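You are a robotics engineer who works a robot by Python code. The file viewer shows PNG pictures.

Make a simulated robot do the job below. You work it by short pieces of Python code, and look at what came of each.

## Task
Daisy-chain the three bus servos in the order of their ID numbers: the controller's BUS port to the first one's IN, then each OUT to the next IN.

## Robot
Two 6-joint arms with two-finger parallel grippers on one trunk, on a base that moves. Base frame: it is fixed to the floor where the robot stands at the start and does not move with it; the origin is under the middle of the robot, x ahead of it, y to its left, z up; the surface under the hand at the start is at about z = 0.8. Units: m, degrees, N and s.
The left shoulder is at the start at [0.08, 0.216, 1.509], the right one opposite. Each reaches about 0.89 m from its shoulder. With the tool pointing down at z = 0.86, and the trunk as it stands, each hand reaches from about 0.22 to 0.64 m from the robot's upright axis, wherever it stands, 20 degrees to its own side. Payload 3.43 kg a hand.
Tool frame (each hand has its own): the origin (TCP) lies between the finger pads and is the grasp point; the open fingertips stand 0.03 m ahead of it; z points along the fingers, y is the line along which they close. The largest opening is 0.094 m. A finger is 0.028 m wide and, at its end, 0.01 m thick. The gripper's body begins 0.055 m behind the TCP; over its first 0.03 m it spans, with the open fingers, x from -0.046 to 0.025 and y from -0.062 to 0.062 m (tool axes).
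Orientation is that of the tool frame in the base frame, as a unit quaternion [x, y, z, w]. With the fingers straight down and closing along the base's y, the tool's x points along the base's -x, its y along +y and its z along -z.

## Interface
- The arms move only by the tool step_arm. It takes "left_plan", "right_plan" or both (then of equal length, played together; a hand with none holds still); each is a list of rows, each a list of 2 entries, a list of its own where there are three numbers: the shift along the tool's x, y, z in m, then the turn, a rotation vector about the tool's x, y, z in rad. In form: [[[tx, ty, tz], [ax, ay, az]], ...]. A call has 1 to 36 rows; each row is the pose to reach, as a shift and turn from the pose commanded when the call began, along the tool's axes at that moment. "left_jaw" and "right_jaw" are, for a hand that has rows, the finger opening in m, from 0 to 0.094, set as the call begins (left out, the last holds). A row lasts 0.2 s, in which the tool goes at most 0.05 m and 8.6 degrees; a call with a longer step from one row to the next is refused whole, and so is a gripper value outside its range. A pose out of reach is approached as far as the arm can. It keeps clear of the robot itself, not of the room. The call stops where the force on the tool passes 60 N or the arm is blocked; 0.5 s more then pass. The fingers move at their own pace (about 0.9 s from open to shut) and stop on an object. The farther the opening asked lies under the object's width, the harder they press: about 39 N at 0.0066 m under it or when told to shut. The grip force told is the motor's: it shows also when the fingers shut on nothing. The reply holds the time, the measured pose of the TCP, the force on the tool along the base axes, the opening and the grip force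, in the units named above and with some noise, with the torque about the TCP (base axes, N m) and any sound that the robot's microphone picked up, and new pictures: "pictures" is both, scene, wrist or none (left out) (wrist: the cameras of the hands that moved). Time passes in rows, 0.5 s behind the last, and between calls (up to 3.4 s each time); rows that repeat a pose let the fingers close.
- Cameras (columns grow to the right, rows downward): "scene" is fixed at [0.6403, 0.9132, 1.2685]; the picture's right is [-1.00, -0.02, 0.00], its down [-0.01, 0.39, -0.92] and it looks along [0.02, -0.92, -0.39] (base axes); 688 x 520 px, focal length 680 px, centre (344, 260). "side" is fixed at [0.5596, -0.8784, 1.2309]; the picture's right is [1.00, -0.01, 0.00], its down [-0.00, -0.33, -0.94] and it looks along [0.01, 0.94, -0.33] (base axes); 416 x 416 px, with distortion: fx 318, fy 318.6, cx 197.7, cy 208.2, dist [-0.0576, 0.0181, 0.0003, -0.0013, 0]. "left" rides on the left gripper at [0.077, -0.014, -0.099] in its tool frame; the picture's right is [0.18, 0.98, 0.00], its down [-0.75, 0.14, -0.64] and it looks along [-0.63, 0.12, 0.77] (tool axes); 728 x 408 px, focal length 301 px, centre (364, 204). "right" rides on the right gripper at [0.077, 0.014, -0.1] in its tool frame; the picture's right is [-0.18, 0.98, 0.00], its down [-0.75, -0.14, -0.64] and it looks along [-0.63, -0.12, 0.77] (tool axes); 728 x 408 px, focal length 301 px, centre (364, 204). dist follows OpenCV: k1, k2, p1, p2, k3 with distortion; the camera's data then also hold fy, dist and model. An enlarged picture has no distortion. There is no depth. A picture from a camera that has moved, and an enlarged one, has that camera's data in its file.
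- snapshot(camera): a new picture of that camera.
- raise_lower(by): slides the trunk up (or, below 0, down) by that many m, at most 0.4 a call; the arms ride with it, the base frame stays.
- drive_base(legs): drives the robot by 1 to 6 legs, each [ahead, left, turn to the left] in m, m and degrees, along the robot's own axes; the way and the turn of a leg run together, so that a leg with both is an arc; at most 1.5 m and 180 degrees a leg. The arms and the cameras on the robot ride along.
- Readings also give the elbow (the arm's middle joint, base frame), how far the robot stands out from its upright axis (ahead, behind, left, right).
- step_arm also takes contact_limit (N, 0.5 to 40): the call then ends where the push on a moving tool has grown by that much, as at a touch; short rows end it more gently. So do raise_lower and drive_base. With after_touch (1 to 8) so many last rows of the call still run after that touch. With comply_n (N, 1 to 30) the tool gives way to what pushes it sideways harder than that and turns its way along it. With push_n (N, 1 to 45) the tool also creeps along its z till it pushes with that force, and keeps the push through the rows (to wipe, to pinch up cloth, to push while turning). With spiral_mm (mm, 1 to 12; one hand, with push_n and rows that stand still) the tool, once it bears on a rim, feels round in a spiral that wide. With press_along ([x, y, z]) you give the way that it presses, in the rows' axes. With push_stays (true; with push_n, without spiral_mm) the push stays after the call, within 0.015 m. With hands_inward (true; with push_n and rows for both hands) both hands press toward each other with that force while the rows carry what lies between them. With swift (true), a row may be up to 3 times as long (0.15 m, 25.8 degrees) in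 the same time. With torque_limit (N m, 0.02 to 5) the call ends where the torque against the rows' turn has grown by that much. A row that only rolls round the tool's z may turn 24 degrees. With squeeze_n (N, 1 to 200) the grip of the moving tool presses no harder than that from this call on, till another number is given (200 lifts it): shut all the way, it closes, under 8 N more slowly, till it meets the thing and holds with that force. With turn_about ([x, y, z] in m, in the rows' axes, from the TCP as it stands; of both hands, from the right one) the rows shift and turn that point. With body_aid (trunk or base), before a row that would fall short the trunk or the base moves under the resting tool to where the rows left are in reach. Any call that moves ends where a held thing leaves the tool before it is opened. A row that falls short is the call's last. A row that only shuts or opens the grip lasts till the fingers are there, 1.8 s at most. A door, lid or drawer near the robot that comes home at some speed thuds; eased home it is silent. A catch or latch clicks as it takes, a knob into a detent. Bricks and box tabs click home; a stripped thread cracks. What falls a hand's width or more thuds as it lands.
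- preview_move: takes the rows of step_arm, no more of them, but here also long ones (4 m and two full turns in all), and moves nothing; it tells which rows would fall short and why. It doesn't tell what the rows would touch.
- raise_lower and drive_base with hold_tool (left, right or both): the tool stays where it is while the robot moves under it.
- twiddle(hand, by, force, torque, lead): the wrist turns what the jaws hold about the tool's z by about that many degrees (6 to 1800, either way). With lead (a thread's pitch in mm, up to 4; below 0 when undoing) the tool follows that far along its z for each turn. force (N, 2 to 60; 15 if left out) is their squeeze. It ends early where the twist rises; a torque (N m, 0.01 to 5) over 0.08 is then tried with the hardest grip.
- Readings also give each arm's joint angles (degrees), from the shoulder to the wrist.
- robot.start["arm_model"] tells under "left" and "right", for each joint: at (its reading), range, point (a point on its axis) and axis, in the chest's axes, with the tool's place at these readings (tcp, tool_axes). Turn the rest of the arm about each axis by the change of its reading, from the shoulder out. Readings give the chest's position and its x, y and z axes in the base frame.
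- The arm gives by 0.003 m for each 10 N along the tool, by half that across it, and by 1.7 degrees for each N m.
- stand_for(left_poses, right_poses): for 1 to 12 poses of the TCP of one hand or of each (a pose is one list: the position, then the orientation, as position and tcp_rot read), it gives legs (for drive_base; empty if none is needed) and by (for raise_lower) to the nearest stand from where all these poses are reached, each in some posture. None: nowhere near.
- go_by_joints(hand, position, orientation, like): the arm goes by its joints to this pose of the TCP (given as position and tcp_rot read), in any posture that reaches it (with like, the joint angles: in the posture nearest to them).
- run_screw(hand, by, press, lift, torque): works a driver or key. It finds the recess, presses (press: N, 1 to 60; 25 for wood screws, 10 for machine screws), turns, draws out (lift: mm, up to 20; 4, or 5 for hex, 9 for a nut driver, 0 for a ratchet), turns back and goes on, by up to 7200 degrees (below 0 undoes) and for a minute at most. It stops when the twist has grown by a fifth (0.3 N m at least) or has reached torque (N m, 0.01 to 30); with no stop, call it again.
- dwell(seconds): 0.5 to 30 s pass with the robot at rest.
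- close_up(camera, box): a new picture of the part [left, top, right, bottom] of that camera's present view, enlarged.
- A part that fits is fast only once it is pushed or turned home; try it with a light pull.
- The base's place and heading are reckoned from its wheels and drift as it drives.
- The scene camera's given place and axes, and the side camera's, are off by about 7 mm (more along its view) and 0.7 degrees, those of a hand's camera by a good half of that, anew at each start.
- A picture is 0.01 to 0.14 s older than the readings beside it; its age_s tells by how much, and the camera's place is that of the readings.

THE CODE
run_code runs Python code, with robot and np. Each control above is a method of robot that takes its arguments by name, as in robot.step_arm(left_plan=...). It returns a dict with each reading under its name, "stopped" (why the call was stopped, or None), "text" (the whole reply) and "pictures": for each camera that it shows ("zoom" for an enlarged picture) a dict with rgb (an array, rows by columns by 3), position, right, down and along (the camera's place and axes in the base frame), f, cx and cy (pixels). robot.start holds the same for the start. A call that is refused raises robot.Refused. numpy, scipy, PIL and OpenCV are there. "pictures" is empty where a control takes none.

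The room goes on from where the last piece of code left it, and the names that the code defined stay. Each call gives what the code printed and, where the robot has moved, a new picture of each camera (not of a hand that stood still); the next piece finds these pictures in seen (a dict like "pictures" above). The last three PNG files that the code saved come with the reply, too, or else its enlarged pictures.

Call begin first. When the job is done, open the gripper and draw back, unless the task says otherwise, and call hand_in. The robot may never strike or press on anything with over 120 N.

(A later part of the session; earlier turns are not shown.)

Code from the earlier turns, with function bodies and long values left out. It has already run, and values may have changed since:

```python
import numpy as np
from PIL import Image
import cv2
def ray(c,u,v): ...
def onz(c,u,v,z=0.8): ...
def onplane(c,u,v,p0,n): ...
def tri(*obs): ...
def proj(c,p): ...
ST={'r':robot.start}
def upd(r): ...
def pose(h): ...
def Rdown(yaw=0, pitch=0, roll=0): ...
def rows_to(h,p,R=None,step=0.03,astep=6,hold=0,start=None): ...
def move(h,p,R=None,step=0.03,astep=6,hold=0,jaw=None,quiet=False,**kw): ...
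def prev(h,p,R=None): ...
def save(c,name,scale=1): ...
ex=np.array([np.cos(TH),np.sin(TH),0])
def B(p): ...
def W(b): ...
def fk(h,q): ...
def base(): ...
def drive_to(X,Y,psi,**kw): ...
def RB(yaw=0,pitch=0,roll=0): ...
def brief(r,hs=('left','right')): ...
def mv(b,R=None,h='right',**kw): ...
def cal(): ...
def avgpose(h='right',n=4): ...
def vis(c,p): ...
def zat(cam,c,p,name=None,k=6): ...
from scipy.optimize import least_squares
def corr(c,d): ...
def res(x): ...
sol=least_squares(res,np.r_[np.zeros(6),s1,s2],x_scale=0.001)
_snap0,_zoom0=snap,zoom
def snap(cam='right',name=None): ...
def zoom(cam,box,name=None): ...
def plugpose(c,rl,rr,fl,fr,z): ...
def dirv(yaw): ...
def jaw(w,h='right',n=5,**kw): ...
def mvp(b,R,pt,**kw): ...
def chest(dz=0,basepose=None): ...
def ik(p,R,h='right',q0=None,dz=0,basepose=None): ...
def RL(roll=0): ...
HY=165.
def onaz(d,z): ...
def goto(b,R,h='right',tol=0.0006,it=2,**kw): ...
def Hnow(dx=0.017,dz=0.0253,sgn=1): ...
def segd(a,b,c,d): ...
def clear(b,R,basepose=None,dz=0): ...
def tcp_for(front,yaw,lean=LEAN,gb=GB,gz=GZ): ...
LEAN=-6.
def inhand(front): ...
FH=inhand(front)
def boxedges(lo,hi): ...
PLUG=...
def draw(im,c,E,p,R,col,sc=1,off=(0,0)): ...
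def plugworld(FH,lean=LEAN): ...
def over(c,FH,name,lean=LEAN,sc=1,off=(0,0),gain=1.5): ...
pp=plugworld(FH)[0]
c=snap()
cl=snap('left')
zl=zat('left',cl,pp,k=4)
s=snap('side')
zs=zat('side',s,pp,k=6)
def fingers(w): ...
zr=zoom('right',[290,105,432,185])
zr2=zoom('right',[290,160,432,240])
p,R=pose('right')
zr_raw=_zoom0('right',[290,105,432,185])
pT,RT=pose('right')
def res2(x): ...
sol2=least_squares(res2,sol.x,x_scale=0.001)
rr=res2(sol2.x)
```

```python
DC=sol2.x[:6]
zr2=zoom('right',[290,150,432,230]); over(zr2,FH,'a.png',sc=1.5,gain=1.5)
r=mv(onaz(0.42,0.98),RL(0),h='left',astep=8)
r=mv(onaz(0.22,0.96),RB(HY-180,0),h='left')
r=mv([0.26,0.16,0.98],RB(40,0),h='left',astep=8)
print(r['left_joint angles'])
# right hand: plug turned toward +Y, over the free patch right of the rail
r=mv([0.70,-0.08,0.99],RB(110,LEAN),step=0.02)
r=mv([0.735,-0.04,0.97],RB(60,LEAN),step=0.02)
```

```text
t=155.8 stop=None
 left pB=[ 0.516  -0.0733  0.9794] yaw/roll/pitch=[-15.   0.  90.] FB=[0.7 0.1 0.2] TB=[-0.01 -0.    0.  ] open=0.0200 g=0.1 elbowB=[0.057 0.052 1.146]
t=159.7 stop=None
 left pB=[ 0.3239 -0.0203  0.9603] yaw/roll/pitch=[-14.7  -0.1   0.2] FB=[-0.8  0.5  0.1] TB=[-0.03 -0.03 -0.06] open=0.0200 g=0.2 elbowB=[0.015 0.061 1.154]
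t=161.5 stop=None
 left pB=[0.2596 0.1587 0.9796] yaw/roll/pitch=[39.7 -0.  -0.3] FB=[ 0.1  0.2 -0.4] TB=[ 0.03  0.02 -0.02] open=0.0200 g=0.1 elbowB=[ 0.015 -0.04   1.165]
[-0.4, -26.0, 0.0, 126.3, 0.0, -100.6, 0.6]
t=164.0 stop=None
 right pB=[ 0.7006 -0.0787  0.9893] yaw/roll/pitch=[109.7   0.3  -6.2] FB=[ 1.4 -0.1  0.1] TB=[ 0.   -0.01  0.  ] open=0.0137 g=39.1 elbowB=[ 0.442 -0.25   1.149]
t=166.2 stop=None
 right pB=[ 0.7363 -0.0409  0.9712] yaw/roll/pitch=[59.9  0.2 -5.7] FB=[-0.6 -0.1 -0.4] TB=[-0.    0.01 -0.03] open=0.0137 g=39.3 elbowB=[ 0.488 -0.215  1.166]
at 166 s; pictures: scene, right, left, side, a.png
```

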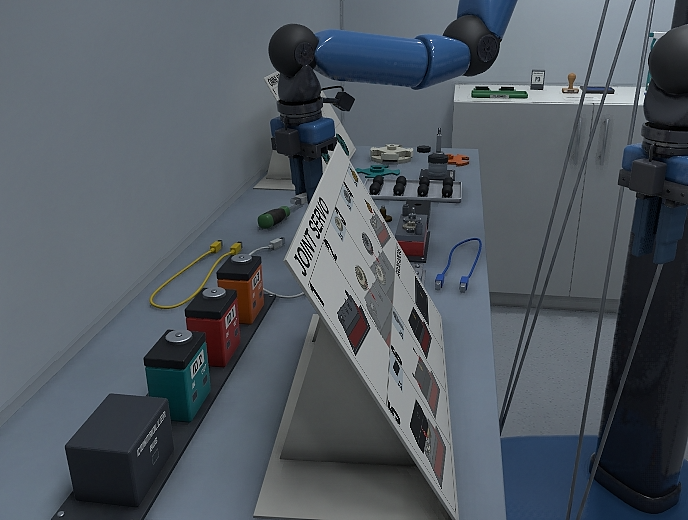

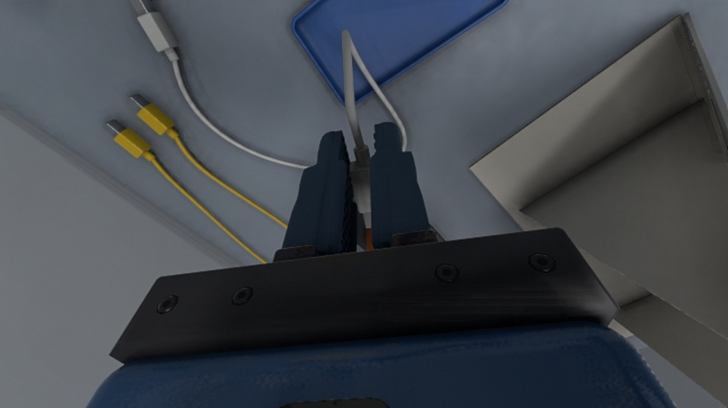

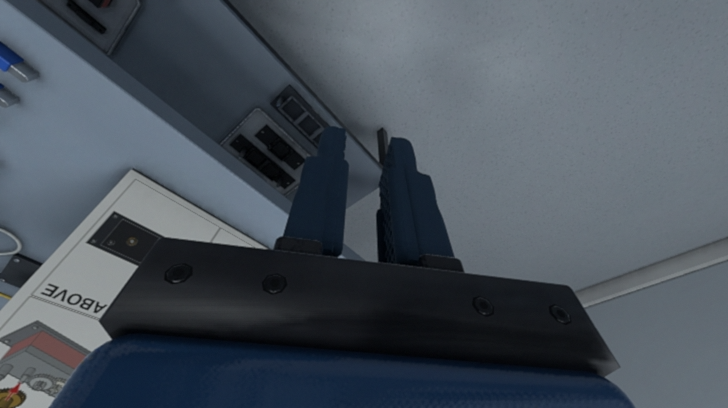

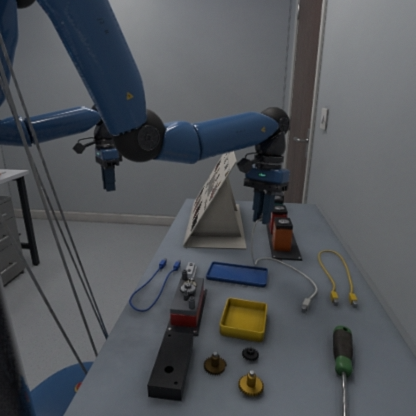

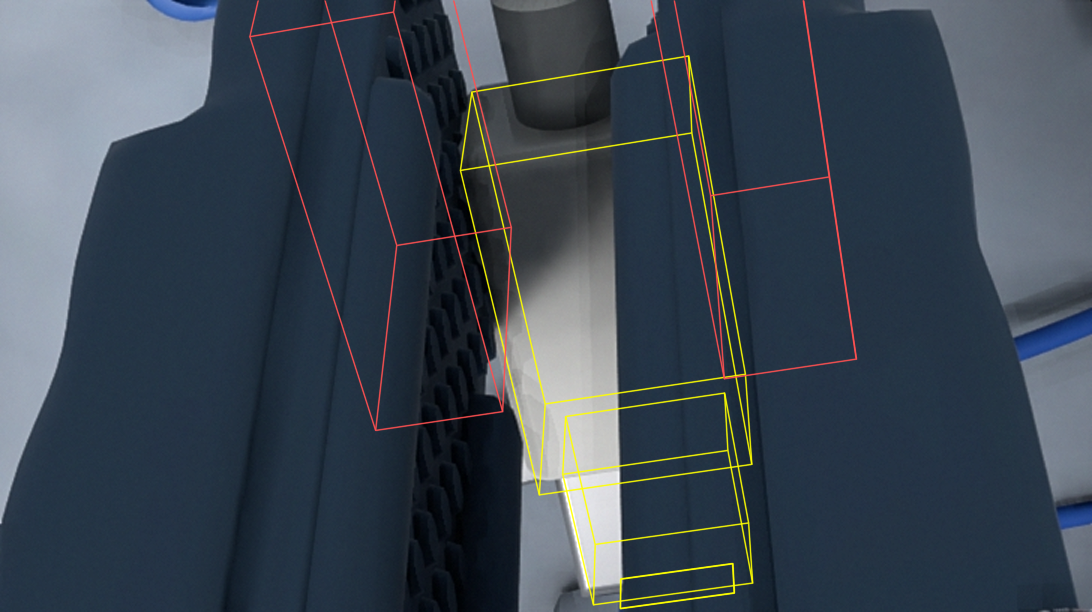

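```python
FH=np.array([-0.0245,0,0.0197])
r=drive_to(0.19,-0.18,68,hold_tool='right'); brief(r)
r=drive_to(0.235,-0.16,68,hold_tool='right'); brief(r)
r=mv([0.27,0.15,0.98],RB(-50,0),h='left',astep=8,jaw=0.094)
```

```text
drive None (array([ 0.1888, -0.1812]), np.float64(67.7))
t=171.1 stop=None
 left pB=[0.0974 0.1527 0.98  ] yaw/roll/pitch=[67.7  0.1 -0.2] FB=[-0.4 -0.5  0. ] TB=[-0.02 -0.03 -0.03] open=0.0200 g=0.1 elbowB=[-0.027 -0.14   1.163]
 right pB=[ 0.7365 -0.0462  0.9706] yaw/roll/pitch=[59.7  0.1 -5.7] FB=[ 0.8 -0.3  0.3] TB=[-0.01 -0.   -0.03] open=0.0137 g=39.5 elbowB=[ 0.46  -0.165  1.145]
drive None (array([ 0.2388, -0.1599]), np.float64(67.6))
t=173.0 stop=None
 left pB=[0.1397 0.1745 0.9788] yaw/roll/pitch=[67.7  0.  -0.3] FB=[-1.1 -0.1  0.5] TB=[ 0.   -0.02  0.  ] open=0.0200 g=0.3 elbowB=[ 0.017 -0.121  1.165]
 right pB=[ 0.7348 -0.0453  0.971 ] yaw/roll/pitch=[59.7 -0.2 -5.7] FB=[ 0.3 -0.4  0.4] TB=[ 0.03 -0.03  0.  ] open=0.0137 g=38.8 elbowB=[ 0.462 -0.17   1.141]
t=176.4 stop=None
 left pB=[0.2723 0.1519 0.9799] yaw/roll/pitch=[-50.3  -0.1  -0.4] FB=[ 0.3  0.5 -0.1] TB=[-0.02  0.01 -0.02] open=0.0939 g=0.0 elbowB=[ 0.016 -0.039  1.144]
at 176 s; pictures: scene, right, left, side
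```

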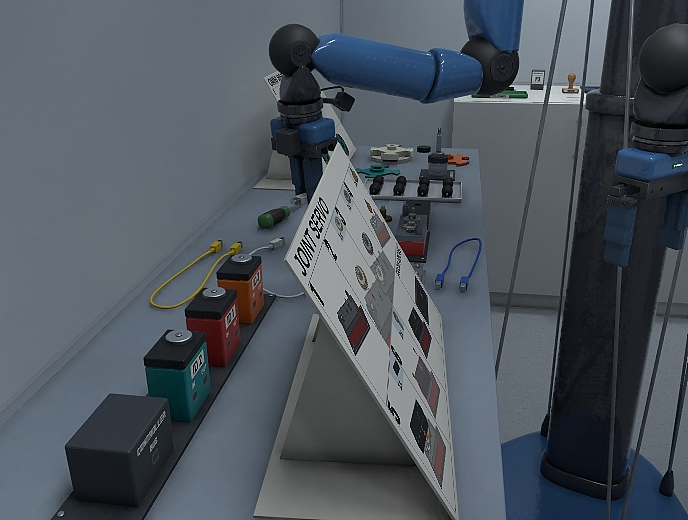

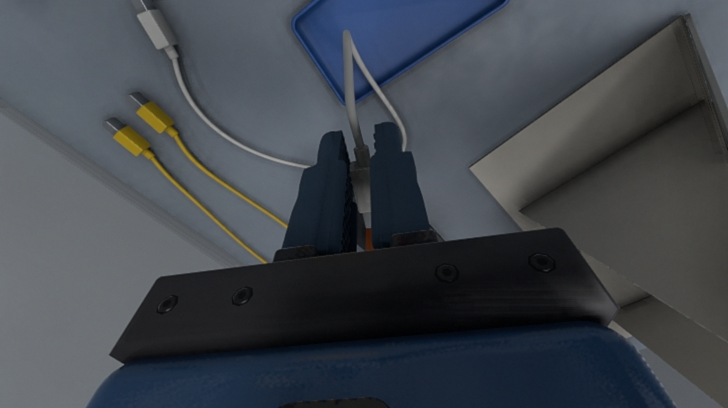

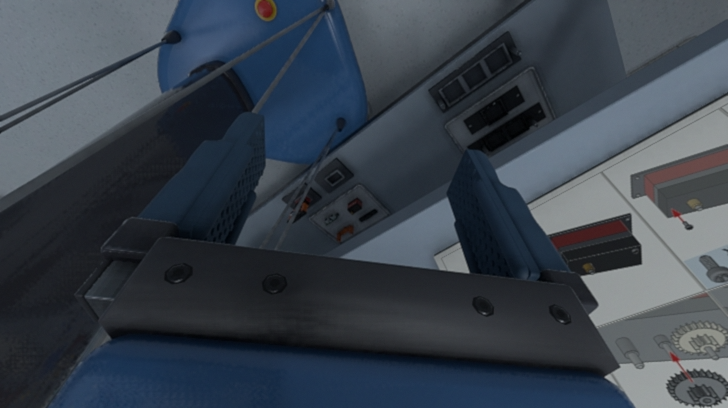

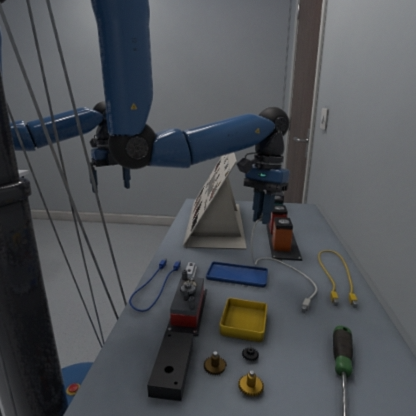

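```python
cl=snap('left'); print('anchor',B(onz(cl,341,124,0.30)),'shelf',B(onz(cl,380,112,0.39)),B(onz(cl,520,8,0.39)),B(onz(cl,250,215,0.39)),'table',B(onz(cl,400,222,0.8)))
c=snap(); print('stand corner',B(onz(c,469,169,0.803)),'gus',B(onz(c,519,211,0.803)))
r=mv([0.17,0.17,0.98],RB(50,0),h='left',astep=8,jaw=0.02)
r=drive_to(0.26,-0.145,68,hold_tool='right'); brief(r)
r=mv([0.785,-0.01,0.975],RB(0,LEAN),step=0.02,hold=1)
c=snap('right','a.png')
```

```text
anchor [ 0.4449 -0.0762  0.3   ] shelf [0.4544 0.0477 0.39  ] [0.4619 0.3837 0.39  ] [ 0.4597 -0.4599  0.39  ] table [0.4403 0.0701 0.8   ]
stand corner [0.7092 0.08   0.803 ] gus [0.6943 0.16   0.803 ]
t=179.4 stop=None
 left pB=[0.1683 0.1683 0.9792] yaw/roll/pitch=[50.2 -0.5 -0.1] FB=[0.1 1.  0. ] TB=[ 0.01 -0.01 -0.01] open=0.0196 g=0.2 elbowB=[ 0.007 -0.107  1.162]
drive None (array([ 0.2538, -0.1409]), np.float64(67.5))
t=181.1 stop=None
 left pB=[0.1892 0.1835 0.9791] yaw/roll/pitch=[50.1 -0.1  0.1] FB=[-0.5  0.   0.4] TB=[-0.01  0.02  0.  ] open=0.0196 g=0.0 elbowB=[ 0.026 -0.092  1.16 ]
 right pB=[ 0.7342 -0.0466  0.9697] yaw/roll/pitch=[59.6  0.1 -5.7] FB=[ 1.1 -0.5  0. ] TB=[0.01 0.   0.01] open=0.0137 g=38.2 elbowB=[ 0.458 -0.165  1.142]
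t=183.4 stop=None
 right pB=[ 0.7847 -0.0086  0.9766] yaw/roll/pitch=[ 0.1  0.3 -6.1] FB=[-0.9 -0.1  0.7] TB=[0.02 0.   0.  ] open=0.0137 g=39.4 elbowB=[ 0.515 -0.139  1.142]
at 183 s; pictures: scene, right, left, side, a.png
```

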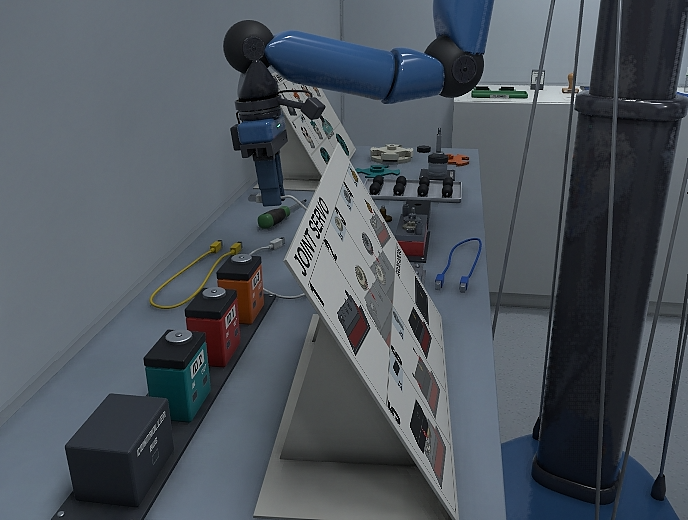

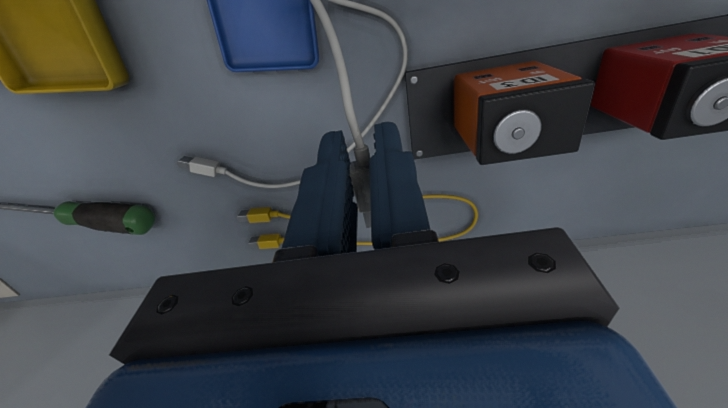

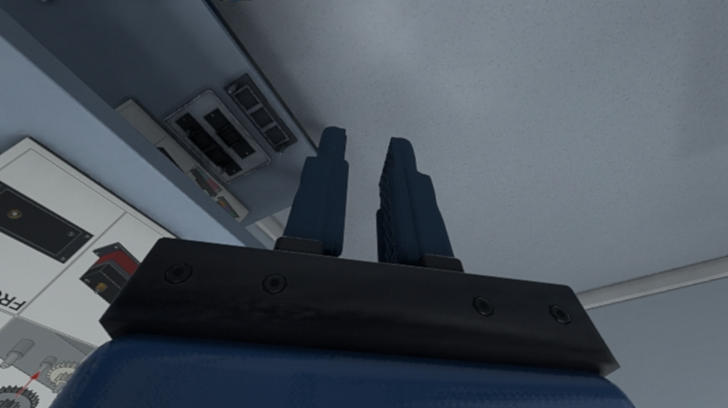

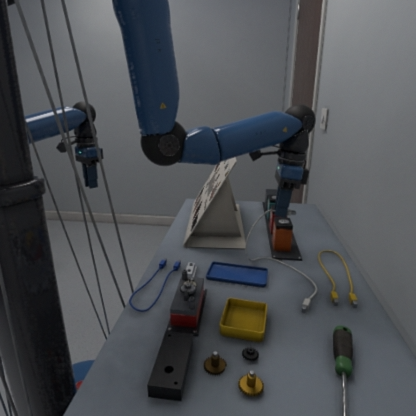

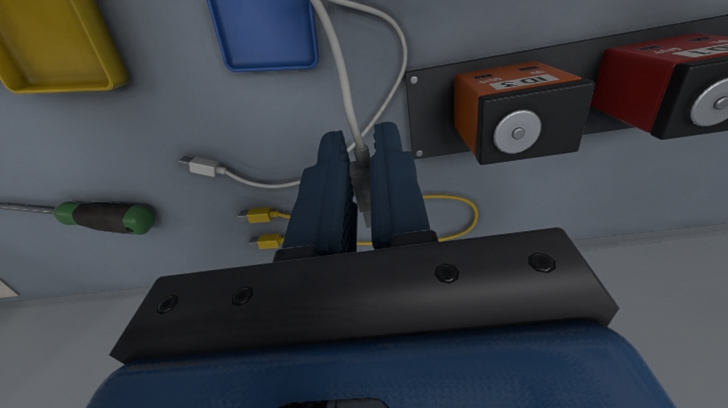

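```python
cA=snap(); print('screws',B(onz(cA,413.5,80,0.8075)),B(onz(cA,419.5,153.5,0.8075)))
zA3=zat('right',cA,W([0.785,0.105,0.84]),k=6)
r=mv([0.745,0.0,0.885],RB(0,LEAN),step=0.02,hold=2)
cB=snap('right'); zB3=zat('right',cB,W([0.785,0.105,0.835]),k=5); zB1=zat('right',cB,W([0.785,0.225,0.835]),k=6)
save(zA3,'a.png',1.5);save(zB3,'b.png',1.5);save(zB1,'c.png',1.5)
```

```text
screws [0.7847 0.0326 0.8075] [0.8537 0.0315 0.8075]
t=185.0 stop=None
 right pB=[ 0.7462 -0.0003  0.8828] yaw/roll/pitch=[ 0.  -0.3 -5.8] FB=[-0.8  0.4 -0.2] TB=[-0.    0.02  0.01] open=0.0137 g=39.3 elbowB=[ 0.488 -0.148  1.139]
at 185 s; pictures: scene, right, side, a.png, b.png, c.png
```

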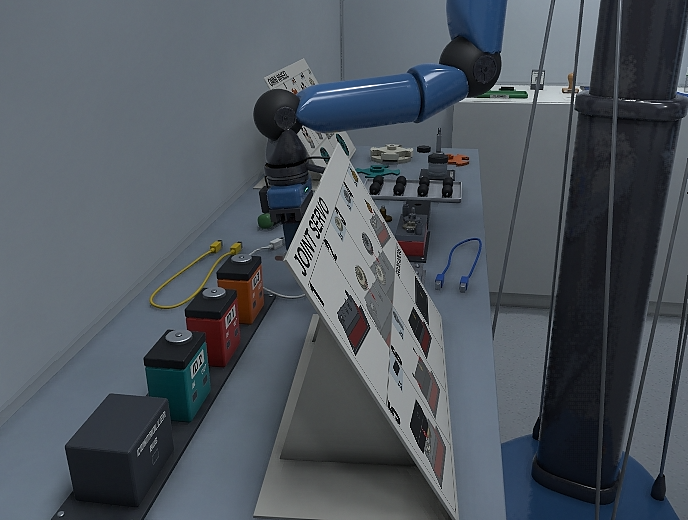

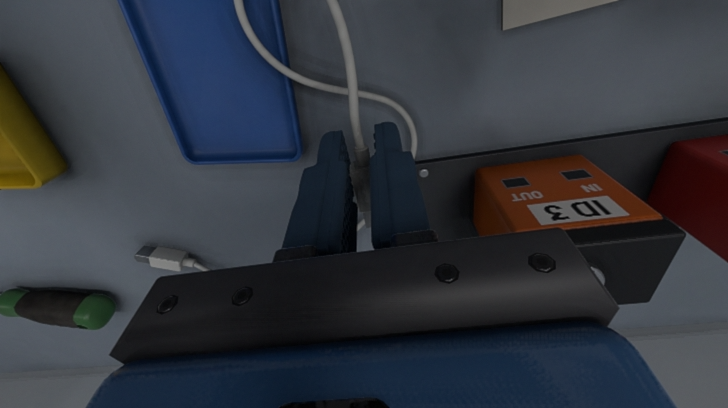

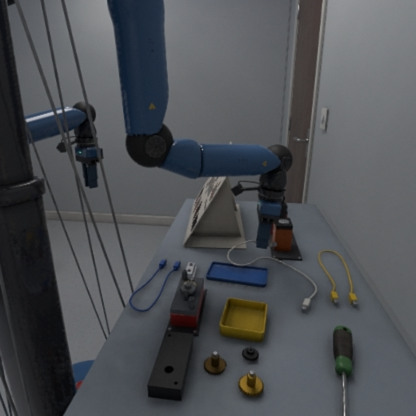

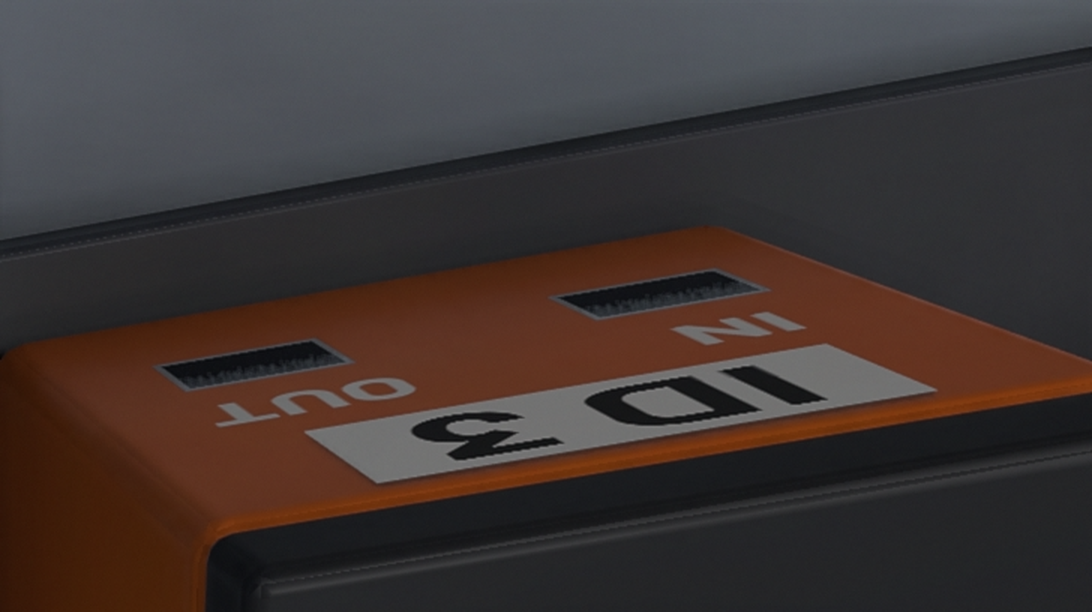

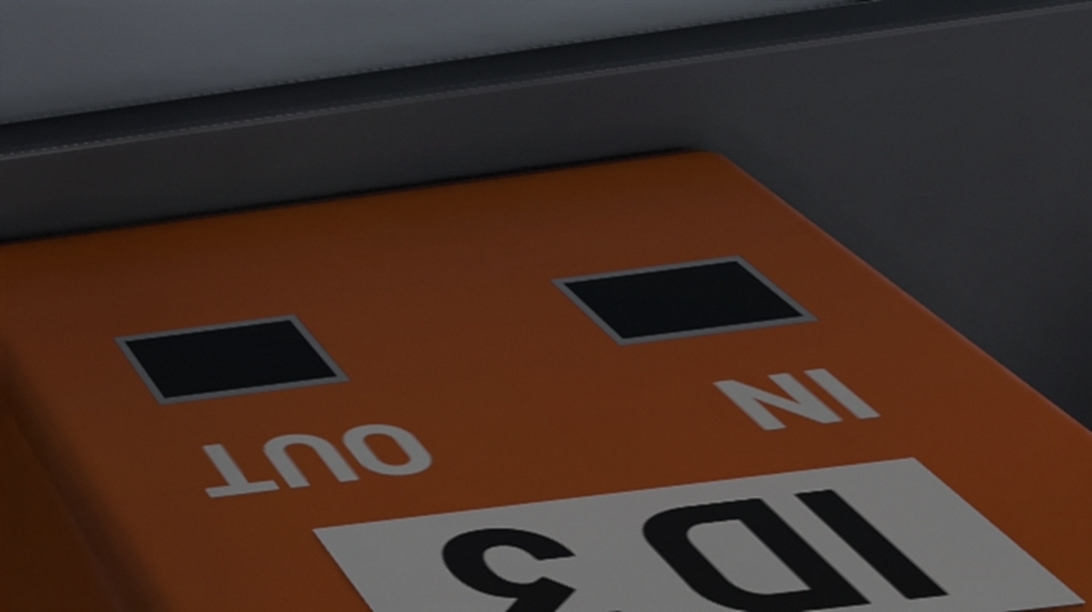

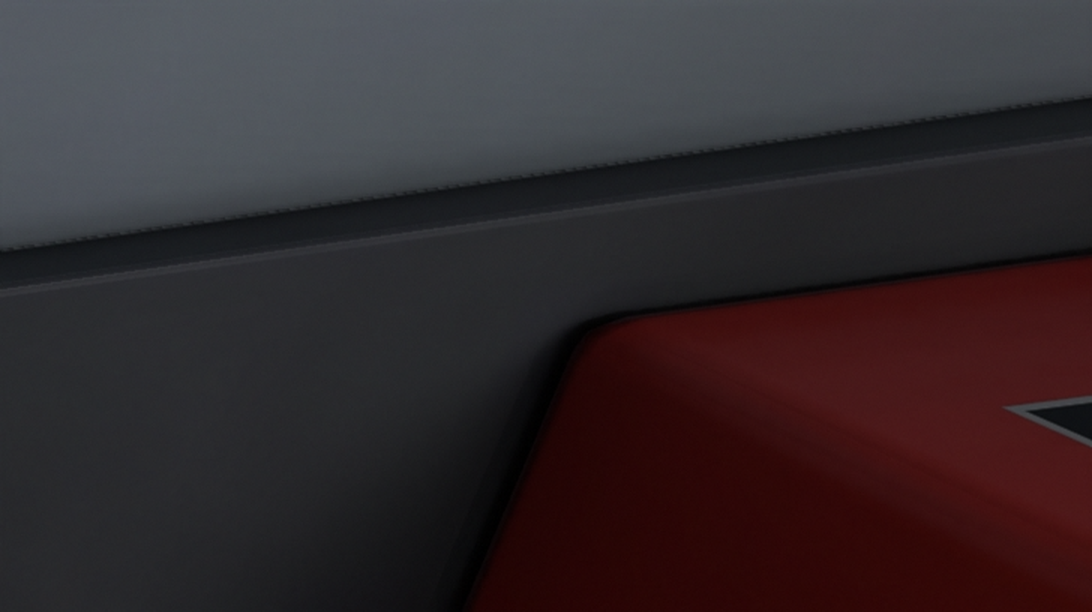

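```python
def q15(uv): return (uv[0]+0.5)/1.5-0.5,(uv[1]+0.5)/1.5-0.5
Aq=[(153,365),(318,339),(356,363),(189,392),(549,297),(719,268),(770,290),(597,321),(304,431),(826,344),(937,390)]
Bq=[(114,337),(294,314),(349,381),(161,405),(551,280),(741,256),(818,321),(621,345),(312,530),(914,458),(1086,603)]
PP=[]
for a,b in zip(Aq,Bq):
    p,e=tri((zA3,*q15(a)),(zB3,*q15(b))); PP.append(B(p)); print(B(p),e)
print('OUT',np.mean(PP[:4],0),'IN',np.mean(PP[4:8],0))
print('base edge',B(onz(zB3,*q15((400,194)),0.806)),B(onz(zB1,*q15((900,279)),0.806)))
print('rail edge',B(onz(zB3,*q15((0,158)),0.806)),B(onz(zB1,*q15((1090,140)),0.806)))
print('ID1 OUT corner',B(onplane(zB1,*q15((1003,408)),W([np.mean(PP,0)[0]+0.001,0,0]),ex)))
zs=zoom('scene',[140,400,200,480],'a.png')
```

```text
[0.7866 0.0761 0.8278] [0.0003, 0.0003]
[0.7873 0.0904 0.8271] [0.0004, 0.0004]
[0.7874 0.0901 0.8378] [0.0004, 0.0004]
[0.7871 0.0763 0.8379] [0.0004, 0.0004]
[0.7875 0.1099 0.8271] [0.0004, 0.0004]
[0.7879 0.124  0.827 ] [0.0005, 0.0005]
[0.788  0.1236 0.8376] [0.0004, 0.0004]
[0.7878 0.1099 0.8373] [0.0004, 0.0004]
[0.7874 0.0802 0.8558] [0.0004, 0.0004]
[0.7886 0.1199 0.8551] [0.0004, 0.0004]
[0.7889 0.12   0.8718] [0.0004, 0.0004]
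OUT [0.7871 0.0832 0.8326] IN [0.7878 0.1168 0.8323]
base edge [0.7897 0.1074 0.806 ] [0.791  0.2058 0.806 ]
rail edge [0.7802 0.0732 0.806 ] [0.7827 0.2139 0.806 ]
ID1 OUT corner [0.7887 0.1926 0.828 ]
at 185 s; pictures: a.png
```

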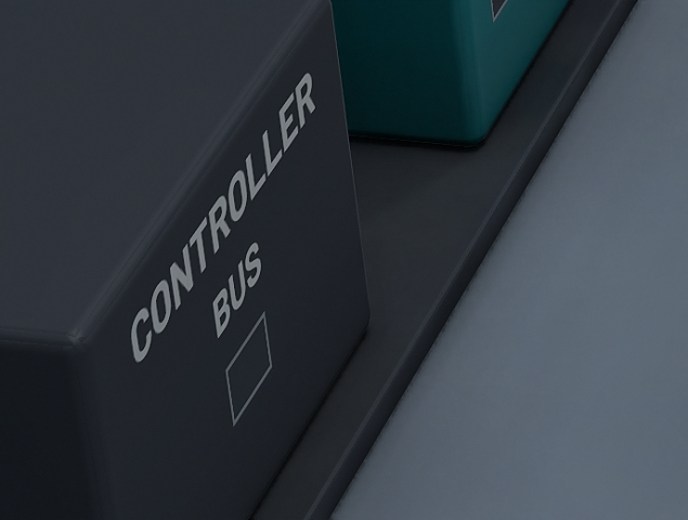

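```python
pbs=W([0.7741,0,0]); print('BUS scene',[B(onplane(zs,*uv,pbs,ex)) for uv in [(226,372),(265,313),(271,367),(234,425),(80,345),(330,5)]], B(onz(zs,368,330,0.805)))
E0=np.array([0.668,0.076,1.065]);E1=np.array([0.642,0.492,1.065])
FY=-1.0
def faceX(Y): return 0.789+0.017*(Y-0.117)
PORT={'3IN':0.117,'1OUT':0.1995,'1IN':0.2335,'2OUT':0.3165,'2IN':0.3505,'BUS':0.455}
PZ=0.8305
def tcpF(front,yaw,lean=None):
    R=RB(yaw,LEAN if lean is None else lean); return B(W(np.array(front,float))-R.apply(FH)),R
def standclear(P):
    # distance of point P (bench) to board and ribs
    u=(E1-E0)/np.linalg.norm(E1-E0); nx=np.cross(u,[0,0,1.]); dn=-0.5*nx-0.866*np.array([0,0,1.])
    d=P-E0; a=np.clip(d@u,0,0.417); b=np.clip(d@dn,0,0.3); db=np.linalg.norm(d-a*u-b*dn)
    dg=min(segd(P,P,np.array([0.694,0.162,0.803]),np.array([0.636,0.158,1.004])),segd(P,P,np.array([0.679,0.414,0.803]),np.array([0.621,0.41,1.004])))
    return min(db,dg)
def chk(b,R,basepose=None,q0=None):
    q,e,pts=ik(W(np.array(b)),R,q0=q0 or [10,30,0,30,0,-60,45],basepose=basepose)
    cam=B(W(np.array(b))+R.apply([0.088,0.014,-0.112]))
    return 'q3=%.0f err=%.4f fore=%.3f elbow=%.3f cam=%.3f'%(q[3],e,segd(B(pts[4]),B(pts[5]),E0,E1)-0.044,standclear(B(pts[3]))-0.05,standclear(cam)-0.022)
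Yp=PORT['1IN'];Xf=faceX(Yp)
for Yb in (-0.14,-0.16,-0.18):
    print(Yb)
    for fr,ln in [([0.80,0.10,0.955],-6),([0.80,Yp,0.955],-6),([Xf-0.018,Yp,0.93],-15),([Xf-0.018,Yp,0.89],-15),([Xf-0.018,Yp,0.85],-15),([Xf-0.018,Yp,0.84],-9),([Xf-0.017,Yp,PZ],-6),([Xf+0.003,Yp,PZ],-6)]:
        print('  ',np.round(fr,3),ln,chk(*tcpF(fr,FY,ln),(0.254,Yb,67.5)))
```

```text
BUS scene [array([0.7741, 0.4963, 0.8357]), array([0.7741, 0.4822, 0.8355]), array([0.7741, 0.4825, 0.8256]), array([0.7741, 0.4961, 0.8256]), array([0.7741, 0.5353, 0.8713]), array([0.7741, 0.4489, 0.8689])] [0.775  0.4473 0.805 ]
-0.14
   [0.8   0.1   0.955] -6 q3=94 err=0.0000 fore=0.065 elbow=0.178 cam=0.027
   [0.8   0.234 0.955] -6 q3=72 err=0.0000 fore=0.053 elbow=0.119 cam=0.034
   [0.773 0.234 0.93 ] -15 q3=65 err=0.0000 fore=0.047 elbow=0.117 cam=0.025
   [0.773 0.234 0.89 ] -15 q3=55 err=0.0000 fore=0.036 elbow=0.116 cam=0.023
   [0.773 0.234 0.85 ] -15 q3=41 err=0.0000 fore=0.030 elbow=0.117 cam=0.043
   [0.773 0.234 0.84 ] -9 q3=45 err=0.0000 fore=0.013 elbow=0.116 cam=0.039
   [0.774 0.234 0.83 ] -6 q3=44 err=0.0000 fore=0.004 elbow=0.116 cam=0.040
   [0.794 0.234 0.83 ] -6 q3=37 err=0.0000 fore=0.019 elbow=0.117 cam=0.058
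-0.16
   [0.8   0.1   0.955] -6 q3=92 err=0.0000 fore=0.070 elbow=0.183 cam=0.027
   [0.8   0.234 0.955] -6 q3=67 err=0.0000 fore=0.060 elbow=0.126 cam=0.034
   [0.773 0.234 0.93 ] -15 q3=60 err=0.0000 fore=0.054 elbow=0.125 cam=0.025
   [0.773 0.234 0.89 ] -15 q3=49 err=0.0000 fore=0.045 elbow=0.125 cam=0.023
   [0.773 0.234 0.85 ] -15 q3=31 err=0.0000 fore=0.044 elbow=0.132 cam=0.043
   [0.773 0.234 0.84 ] -9 q3=36 err=0.0000 fore=0.023 elbow=0.126 cam=0.039
   [0.774 0.234 0.83 ] -6 q3=35 err=0.0000 fore=0.014 elbow=0.126 cam=0.040
   [0.794 0.234 0.83 ] -6 q3=26 err=0.0000 fore=0.034 elbow=0.134 cam=0.058
-0.18
   [0.8   0.1   0.955] -6 q3=89 err=0.0000 fore=0.074 elbow=0.188 cam=0.027
   [0.8   0.234 0.955] -6 q3=62 err=0.0000 fore=0.067 elbow=0.134 cam=0.034
   [0.773 0.234 0.93 ] -15 q3=54 err=0.0000 fore=0.062 elbow=0.135 cam=0.025
   [0.773 0.234 0.89 ] -15 q3=41 err=0.0000 fore=0.055 elbow=0.137 cam=0.023
   [0.773 0.234 0.85 ] -15 q3=12 err=0.0022 fore=0.066 elbow=0.167 cam=0.043
   [0.773 0.234 0.84 ] -9 q3=23 err=0.0000 fore=0.038 elbow=0.146 cam=0.039
   [0.774 0.234 0.83 ] -6 q3=19 err=0.0000 fore=0.030 elbow=0.148 cam=0.040
   [0.794 0.234 0.83 ] -6 q3=12 err=0.0059 fore=0.047 elbow=0.160 cam=0.058
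at 185 s; pictures: none, as the robot has not moved
```

```python
def mvF(front,yaw,lean=None,**kw): return mv(*tcpF(front,yaw,lean),**kw)
def frontB(): return B(plugworld(FH)[0])
r=mvF([0.81,0.0,0.955],FY,step=0.02)
r=drive_to(0.252,-0.16,67.5,hold_tool='right')
r=mvF([0.805,0.12,0.955],FY,step=0.015)
r=mvF([0.80,Yp,0.955],FY,step=0.015)
for fr,ln in [([Xf-0.018,Yp,0.93],-15),([Xf-0.018,Yp,0.89],-15),([Xf-0.018,Yp,0.85],-15),([Xf-0.018,Yp,0.84],-9),([Xf-0.017,Yp,PZ],-6),([Xf+0.003,Yp,PZ],-6)]:
    print('  ',np.round(fr,3),ln,chk(*tcpF(fr,FY,ln)))
r=mvF([Xf-0.019,Yp,0.925],FY,-15,step=0.01,astep=3,hold=1)
c=snap(); z=zat('right',c,W([Xf,PORT['1OUT'],0.84]),k=4); save(z,'a.png',1.5)
```

```text
t=186.6 stop=None
 right pB=[ 0.7866 -0.0011  0.9787] yaw/roll/pitch=[-1.  -0.1 -5.6] FB=[ 0.5 -0.1  0.4] TB=[-0.02  0.04 -0.01] open=0.0137 g=39.5 elbowB=[ 0.523 -0.135  1.144]
drive None (array([ 0.2556, -0.1622]), np.float64(67.9))
t=190.4 stop=None
 right pB=[0.7823 0.1218 0.9758] yaw/roll/pitch=[-1.   0.1 -5.9] FB=[-0.6  0.1 -0.6] TB=[-0.01 -0.03 -0.01] open=0.0137 g=38.9 elbowB=[ 0.569 -0.093  1.161]
t=192.7 stop=None
 right pB=[0.7764 0.2349 0.9772] yaw/roll/pitch=[-1.1 -0.2 -6.5] FB=[ 0.5  0.2 -0.6] TB=[-0.01 -0.03  0.01] open=0.0137 g=38.9 elbowB=[ 0.601 -0.018  1.197]
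   [0.773 0.234 0.93 ] -15 q3=60 err=0.0000 fore=0.053 elbow=0.124 cam=0.025
   [0.773 0.234 0.89 ] -15 q3=49 err=0.0000 fore=0.044 elbow=0.124 cam=0.023
   [0.773 0.234 0.85 ] -15 q3=32 err=0.0000 fore=0.043 elbow=0.130 cam=0.043
   [0.773 0.234 0.84 ] -9 q3=37 err=0.0000 fore=0.022 elbow=0.125 cam=0.039
   [0.774 0.234 0.83 ] -6 q3=36 err=0.0000 fore=0.013 elbow=0.125 cam=0.040
   [0.794 0.234 0.83 ] -6 q3=27 err=0.0000 fore=0.033 elbow=0.132 cam=0.058
t=194.1 stop=None
 right pB=[0.7541 0.2332 0.9502] yaw/roll/pitch=[ -1.1   0.1 -14.6] FB=[-0.3 -0.6  0.5] TB=[-0.02  0.02 -0.01] open=0.0137 g=38.9 elbowB=[ 0.611 -0.014  1.2  ]
at 194 s; pictures: scene, right, left, side, a.png
```

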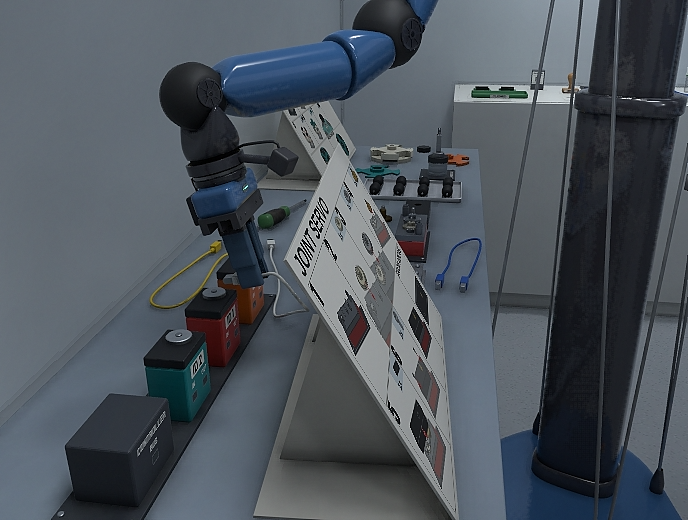

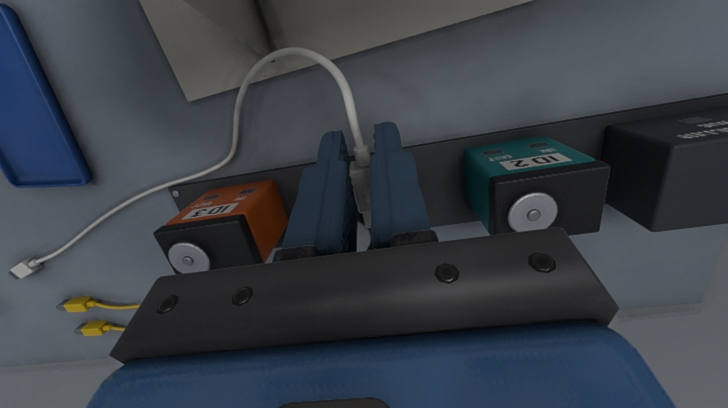

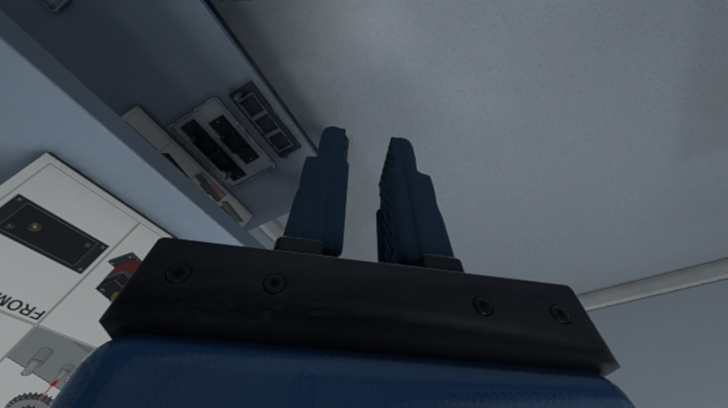

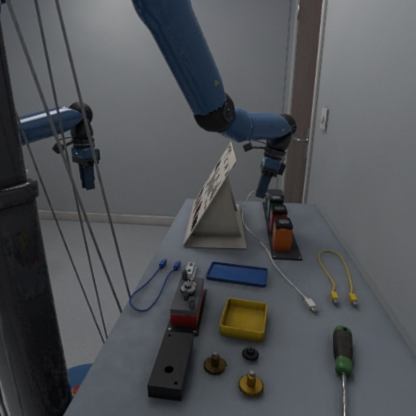

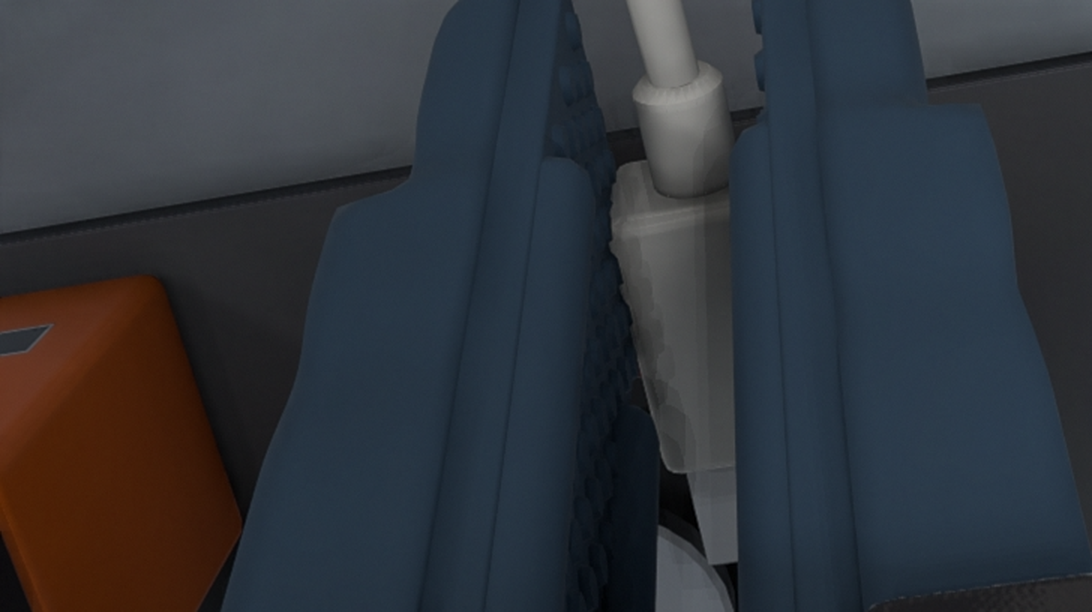

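```python
def portP(k): return np.array([faceX(PORT[k]),PORT[k],PZ])
PORT['3OUT']=0.083
def findport(c,k,show=None):
    z=zat('right',c,W(portP(k)),k=6); im=z['rgb'].astype(float)
    u,v=proj(z,W(portP(k)))
    g=cv2.GaussianBlur(im,(0,0),0.8)
    sc=(g[...,0]-g[...,2]) if k[0] in '31' else (g[...,1]-g[...,0])
    x0,y0=int(max(u-120,0)),int(max(v-80,0)); roi=sc[y0:int(v+80),x0:int(u+120)]
    thr=np.percentile(roi,75)*0.45
    m=(sc<thr).astype(np.uint8); n,lab,st,cen=cv2.connectedComponentsWithStats(m,connectivity=4)
    quad=np.array([proj(z,W(portP(k)+[0,a,b])) for a,b in ((-.007,-.005),(.007,-.005),(.007,.005),(-.007,.005))],np.float32); A=cv2.contourArea(quad)
    cand=[(np.hypot(*(cen[i]-[u,v])),i) for i in range(1,n) if 0.6*A<st[i,4]<1.5*A]
    if not cand: print('no port',k); return None
    d,i=min(cand); out=z['rgb'].copy(); out=np.clip(out*1.6,0,255).astype(np.uint8)
    cs,_=cv2.findContours((lab==i).astype(np.uint8),cv2.RETR_EXTERNAL,cv2.CHAIN_APPROX_NONE); cv2.drawContours(out,cs,-1,(255,255,0),1)
    TILES.append(cv2.getRectSubPix(out,(300,200),tuple(map(float,cen[i]))))
    print(k,'area ratio %.2f'%(st[i,4]/A),'on plane',B(onplane(z,*cen[i],W(portP(k)),W(dirv(FY)))))
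    return (z,*cen[i])
def showtiles(name):
    t=list(TILES)
    while len(t)%4:t.append(np.zeros_like(t[0]))
    Image.fromarray(np.vstack([np.hstack(t[i:i+4]) for i in range(0,len(t),4)])).save(name)
TILES=[];O={}
for k in ('3OUT','3IN','2OUT','2IN'): O[k]=[findport(c,k)]
r=mvF([Xf-0.019,Yp,0.885],FY,-15,step=0.005,contact_limit=3)
r=mvF([Xf-0.019,Yp,0.855],FY,-15,step=0.005,contact_limit=3,hold=2)
c=snap()
for k in ('3OUT','3IN','2OUT','2IN'): O[k].append(findport(c,k))
for k in O:
    if all(O[k]): p,e=tri(*O[k]); print(k,B(p),e)
showtiles('a.png')
s=snap('scene'); zat('scene',s,W([0.775,0.26,0.85]),'b.png',k=5)
zat('scene',s,W([0.66,0.15,1.08]),'c.png',k=3)
```

```text
3OUT area ratio 1.19 on plane [0.7883 0.0769 0.8206]
3IN area ratio 1.20 on plane [0.7889 0.1121 0.8205]
2OUT area ratio 1.11 on plane [0.7925 0.3251 0.8224]
2IN area ratio 1.10 on plane [0.7931 0.3599 0.8227]
t=196.4 stop=None
 right pB=[0.7541 0.2348 0.9097] yaw/roll/pitch=[ -1.1  -0.1 -15.1] FB=[0.6 0.1 0.4] TB=[ 0.01 -0.01  0.02] open=0.0137 g=39.3 elbowB=[ 0.619 -0.003  1.21 ]
t=198.1 stop=None
 right pB=[0.753  0.2315 0.8831] yaw/roll/pitch=[ -0.9  -0.1 -15.1] FB=[-0.8 -0.2  0.5] TB=[-0.02  0.01 -0.03] open=0.0137 g=38.9 elbowB=[0.628 0.009 1.222]
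3OUT area ratio 1.19 on plane [0.7884 0.0812 0.8274]
3IN area ratio 1.18 on plane [0.789  0.1158 0.8273]
2OUT area ratio 1.11 on plane [0.7925 0.3244 0.8283]
2IN area ratio 1.11 on plane [0.7931 0.3585 0.8285]
3OUT [0.7857 0.085  0.8317] [0.0009, 0.0009]
3IN [0.7861 0.1191 0.8322] [0.0009, 0.0009]
2OUT [0.7871 0.3195 0.8396] [0.0003, 0.0003]
2IN [0.7886 0.353  0.8373] [0.0004, 0.0004]
at 198 s; pictures: scene, right, side, a.png, b.png, c.png
```

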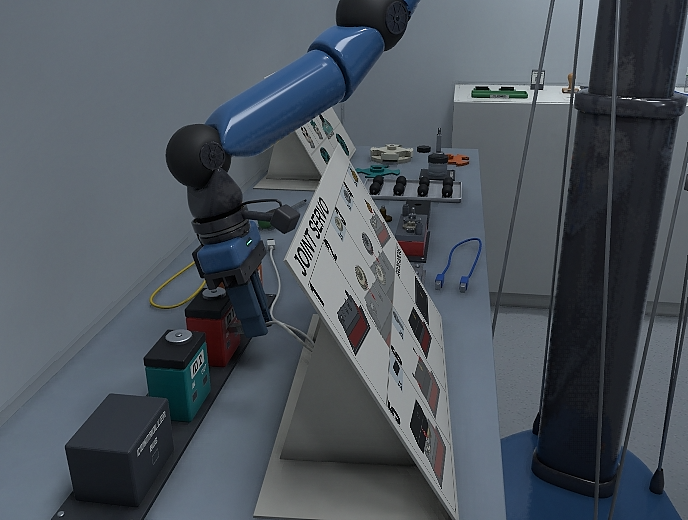

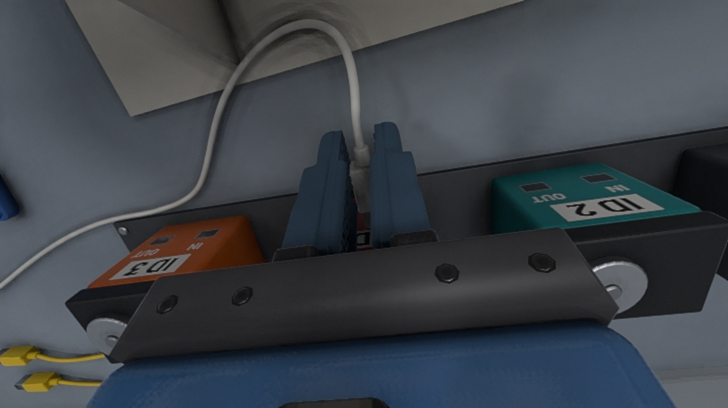

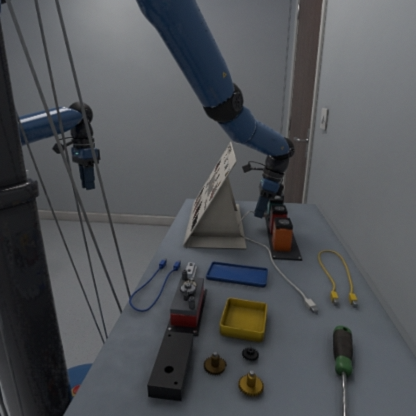

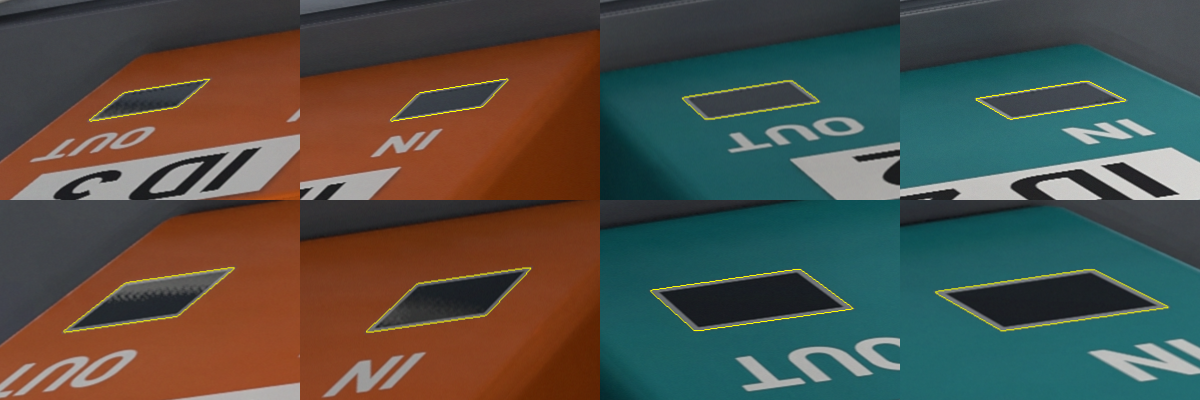

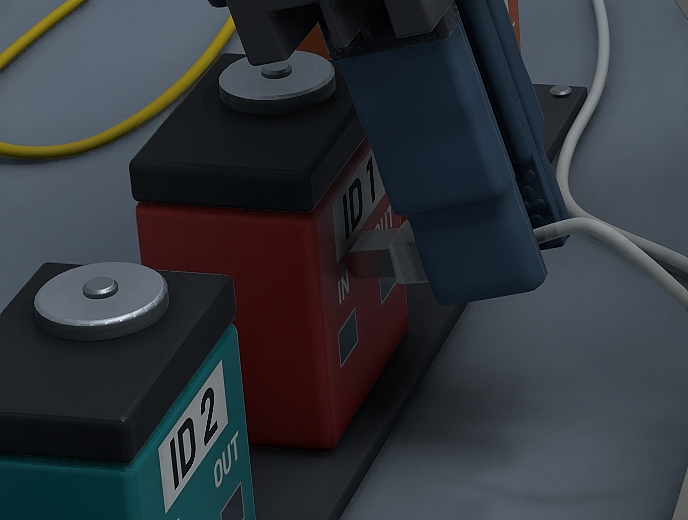

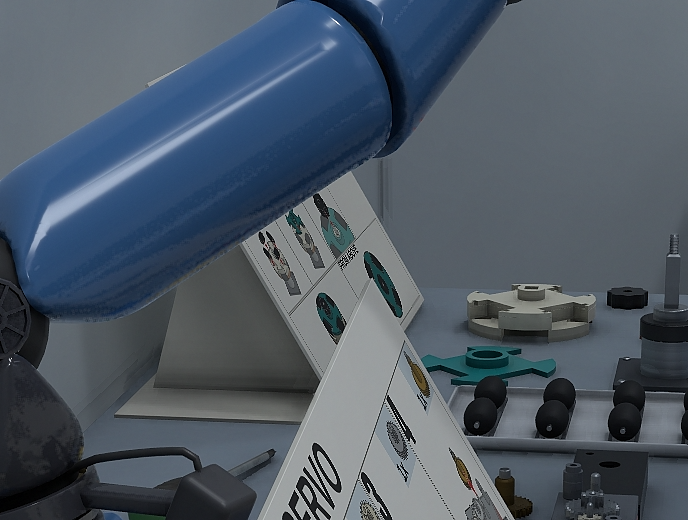

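```python
Yp=0.237; Xf=0.789
r=mvF([Xf-0.018,Yp,0.843],FY,-9,step=0.004,astep=2,contact_limit=3)
r=mvF([Xf-0.017,Yp,PZ+0.0005],FY,-6,step=0.004,astep=2,contact_limit=3,hold=2)
upd(robot.dwell(seconds=0.5)); print('front',frontB())
c=snap(); TILES=[]
def faceX(Y): return 0.7865+0.017*(Y-0.117)
for k in ('3IN','2OUT','2IN'):
    O[k].append(findport(c,k))
    if all(O[k]): p,e=tri(*O[k]); print(k,B(p),e)
zr=zat('right',c,plugworld(FH)[0]+0.008*ex,k=5); save(zr,'a.png',1.5)
s=snap('scene'); zs=zat('scene',s,W([0.772,0.262,0.835]),k=8); save(zs,'b.png',1.5)
zat('scene',s,W([0.66,0.15,1.08]),'c.png',k=3)
```

```text
t=199.6 stop=None
 right pB=[0.7499 0.2393 0.8636] yaw/roll/pitch=[-0.7  0.2 -9. ] FB=[ 0.5  0.2 -1. ] TB=[-0.01  0.04 -0.01] open=0.0137 g=38.8 elbowB=[0.612 0.011 1.219]
t=200.8 stop=None
 right pB=[0.7505 0.2376 0.8527] yaw/roll/pitch=[-1.1 -0.  -5.9] FB=[-0.4 -0.5  0.3] TB=[-0.05  0.04  0.03] open=0.0137 g=39.4 elbowB=[0.613 0.011 1.215]
front [0.7728 0.2372 0.8306]
3IN area ratio 1.16 on plane [0.7866 0.121  0.8335]
3IN [0.7859 0.1204 0.8336] [0.0014, 0.0004, 0.0009]
2OUT area ratio 1.11 on plane [0.79   0.3216 0.8342]
2OUT [0.7882 0.3205 0.8367] [0.0003, 0.0004, 0.0002]
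2IN area ratio 1.10 on plane [0.7905 0.3544 0.8343]
2IN [0.7892 0.3535 0.8361] [0.0006, 0.0003, 0.0004]
at 201 s; pictures: scene, right, side, a.png, b.png, c.png
```

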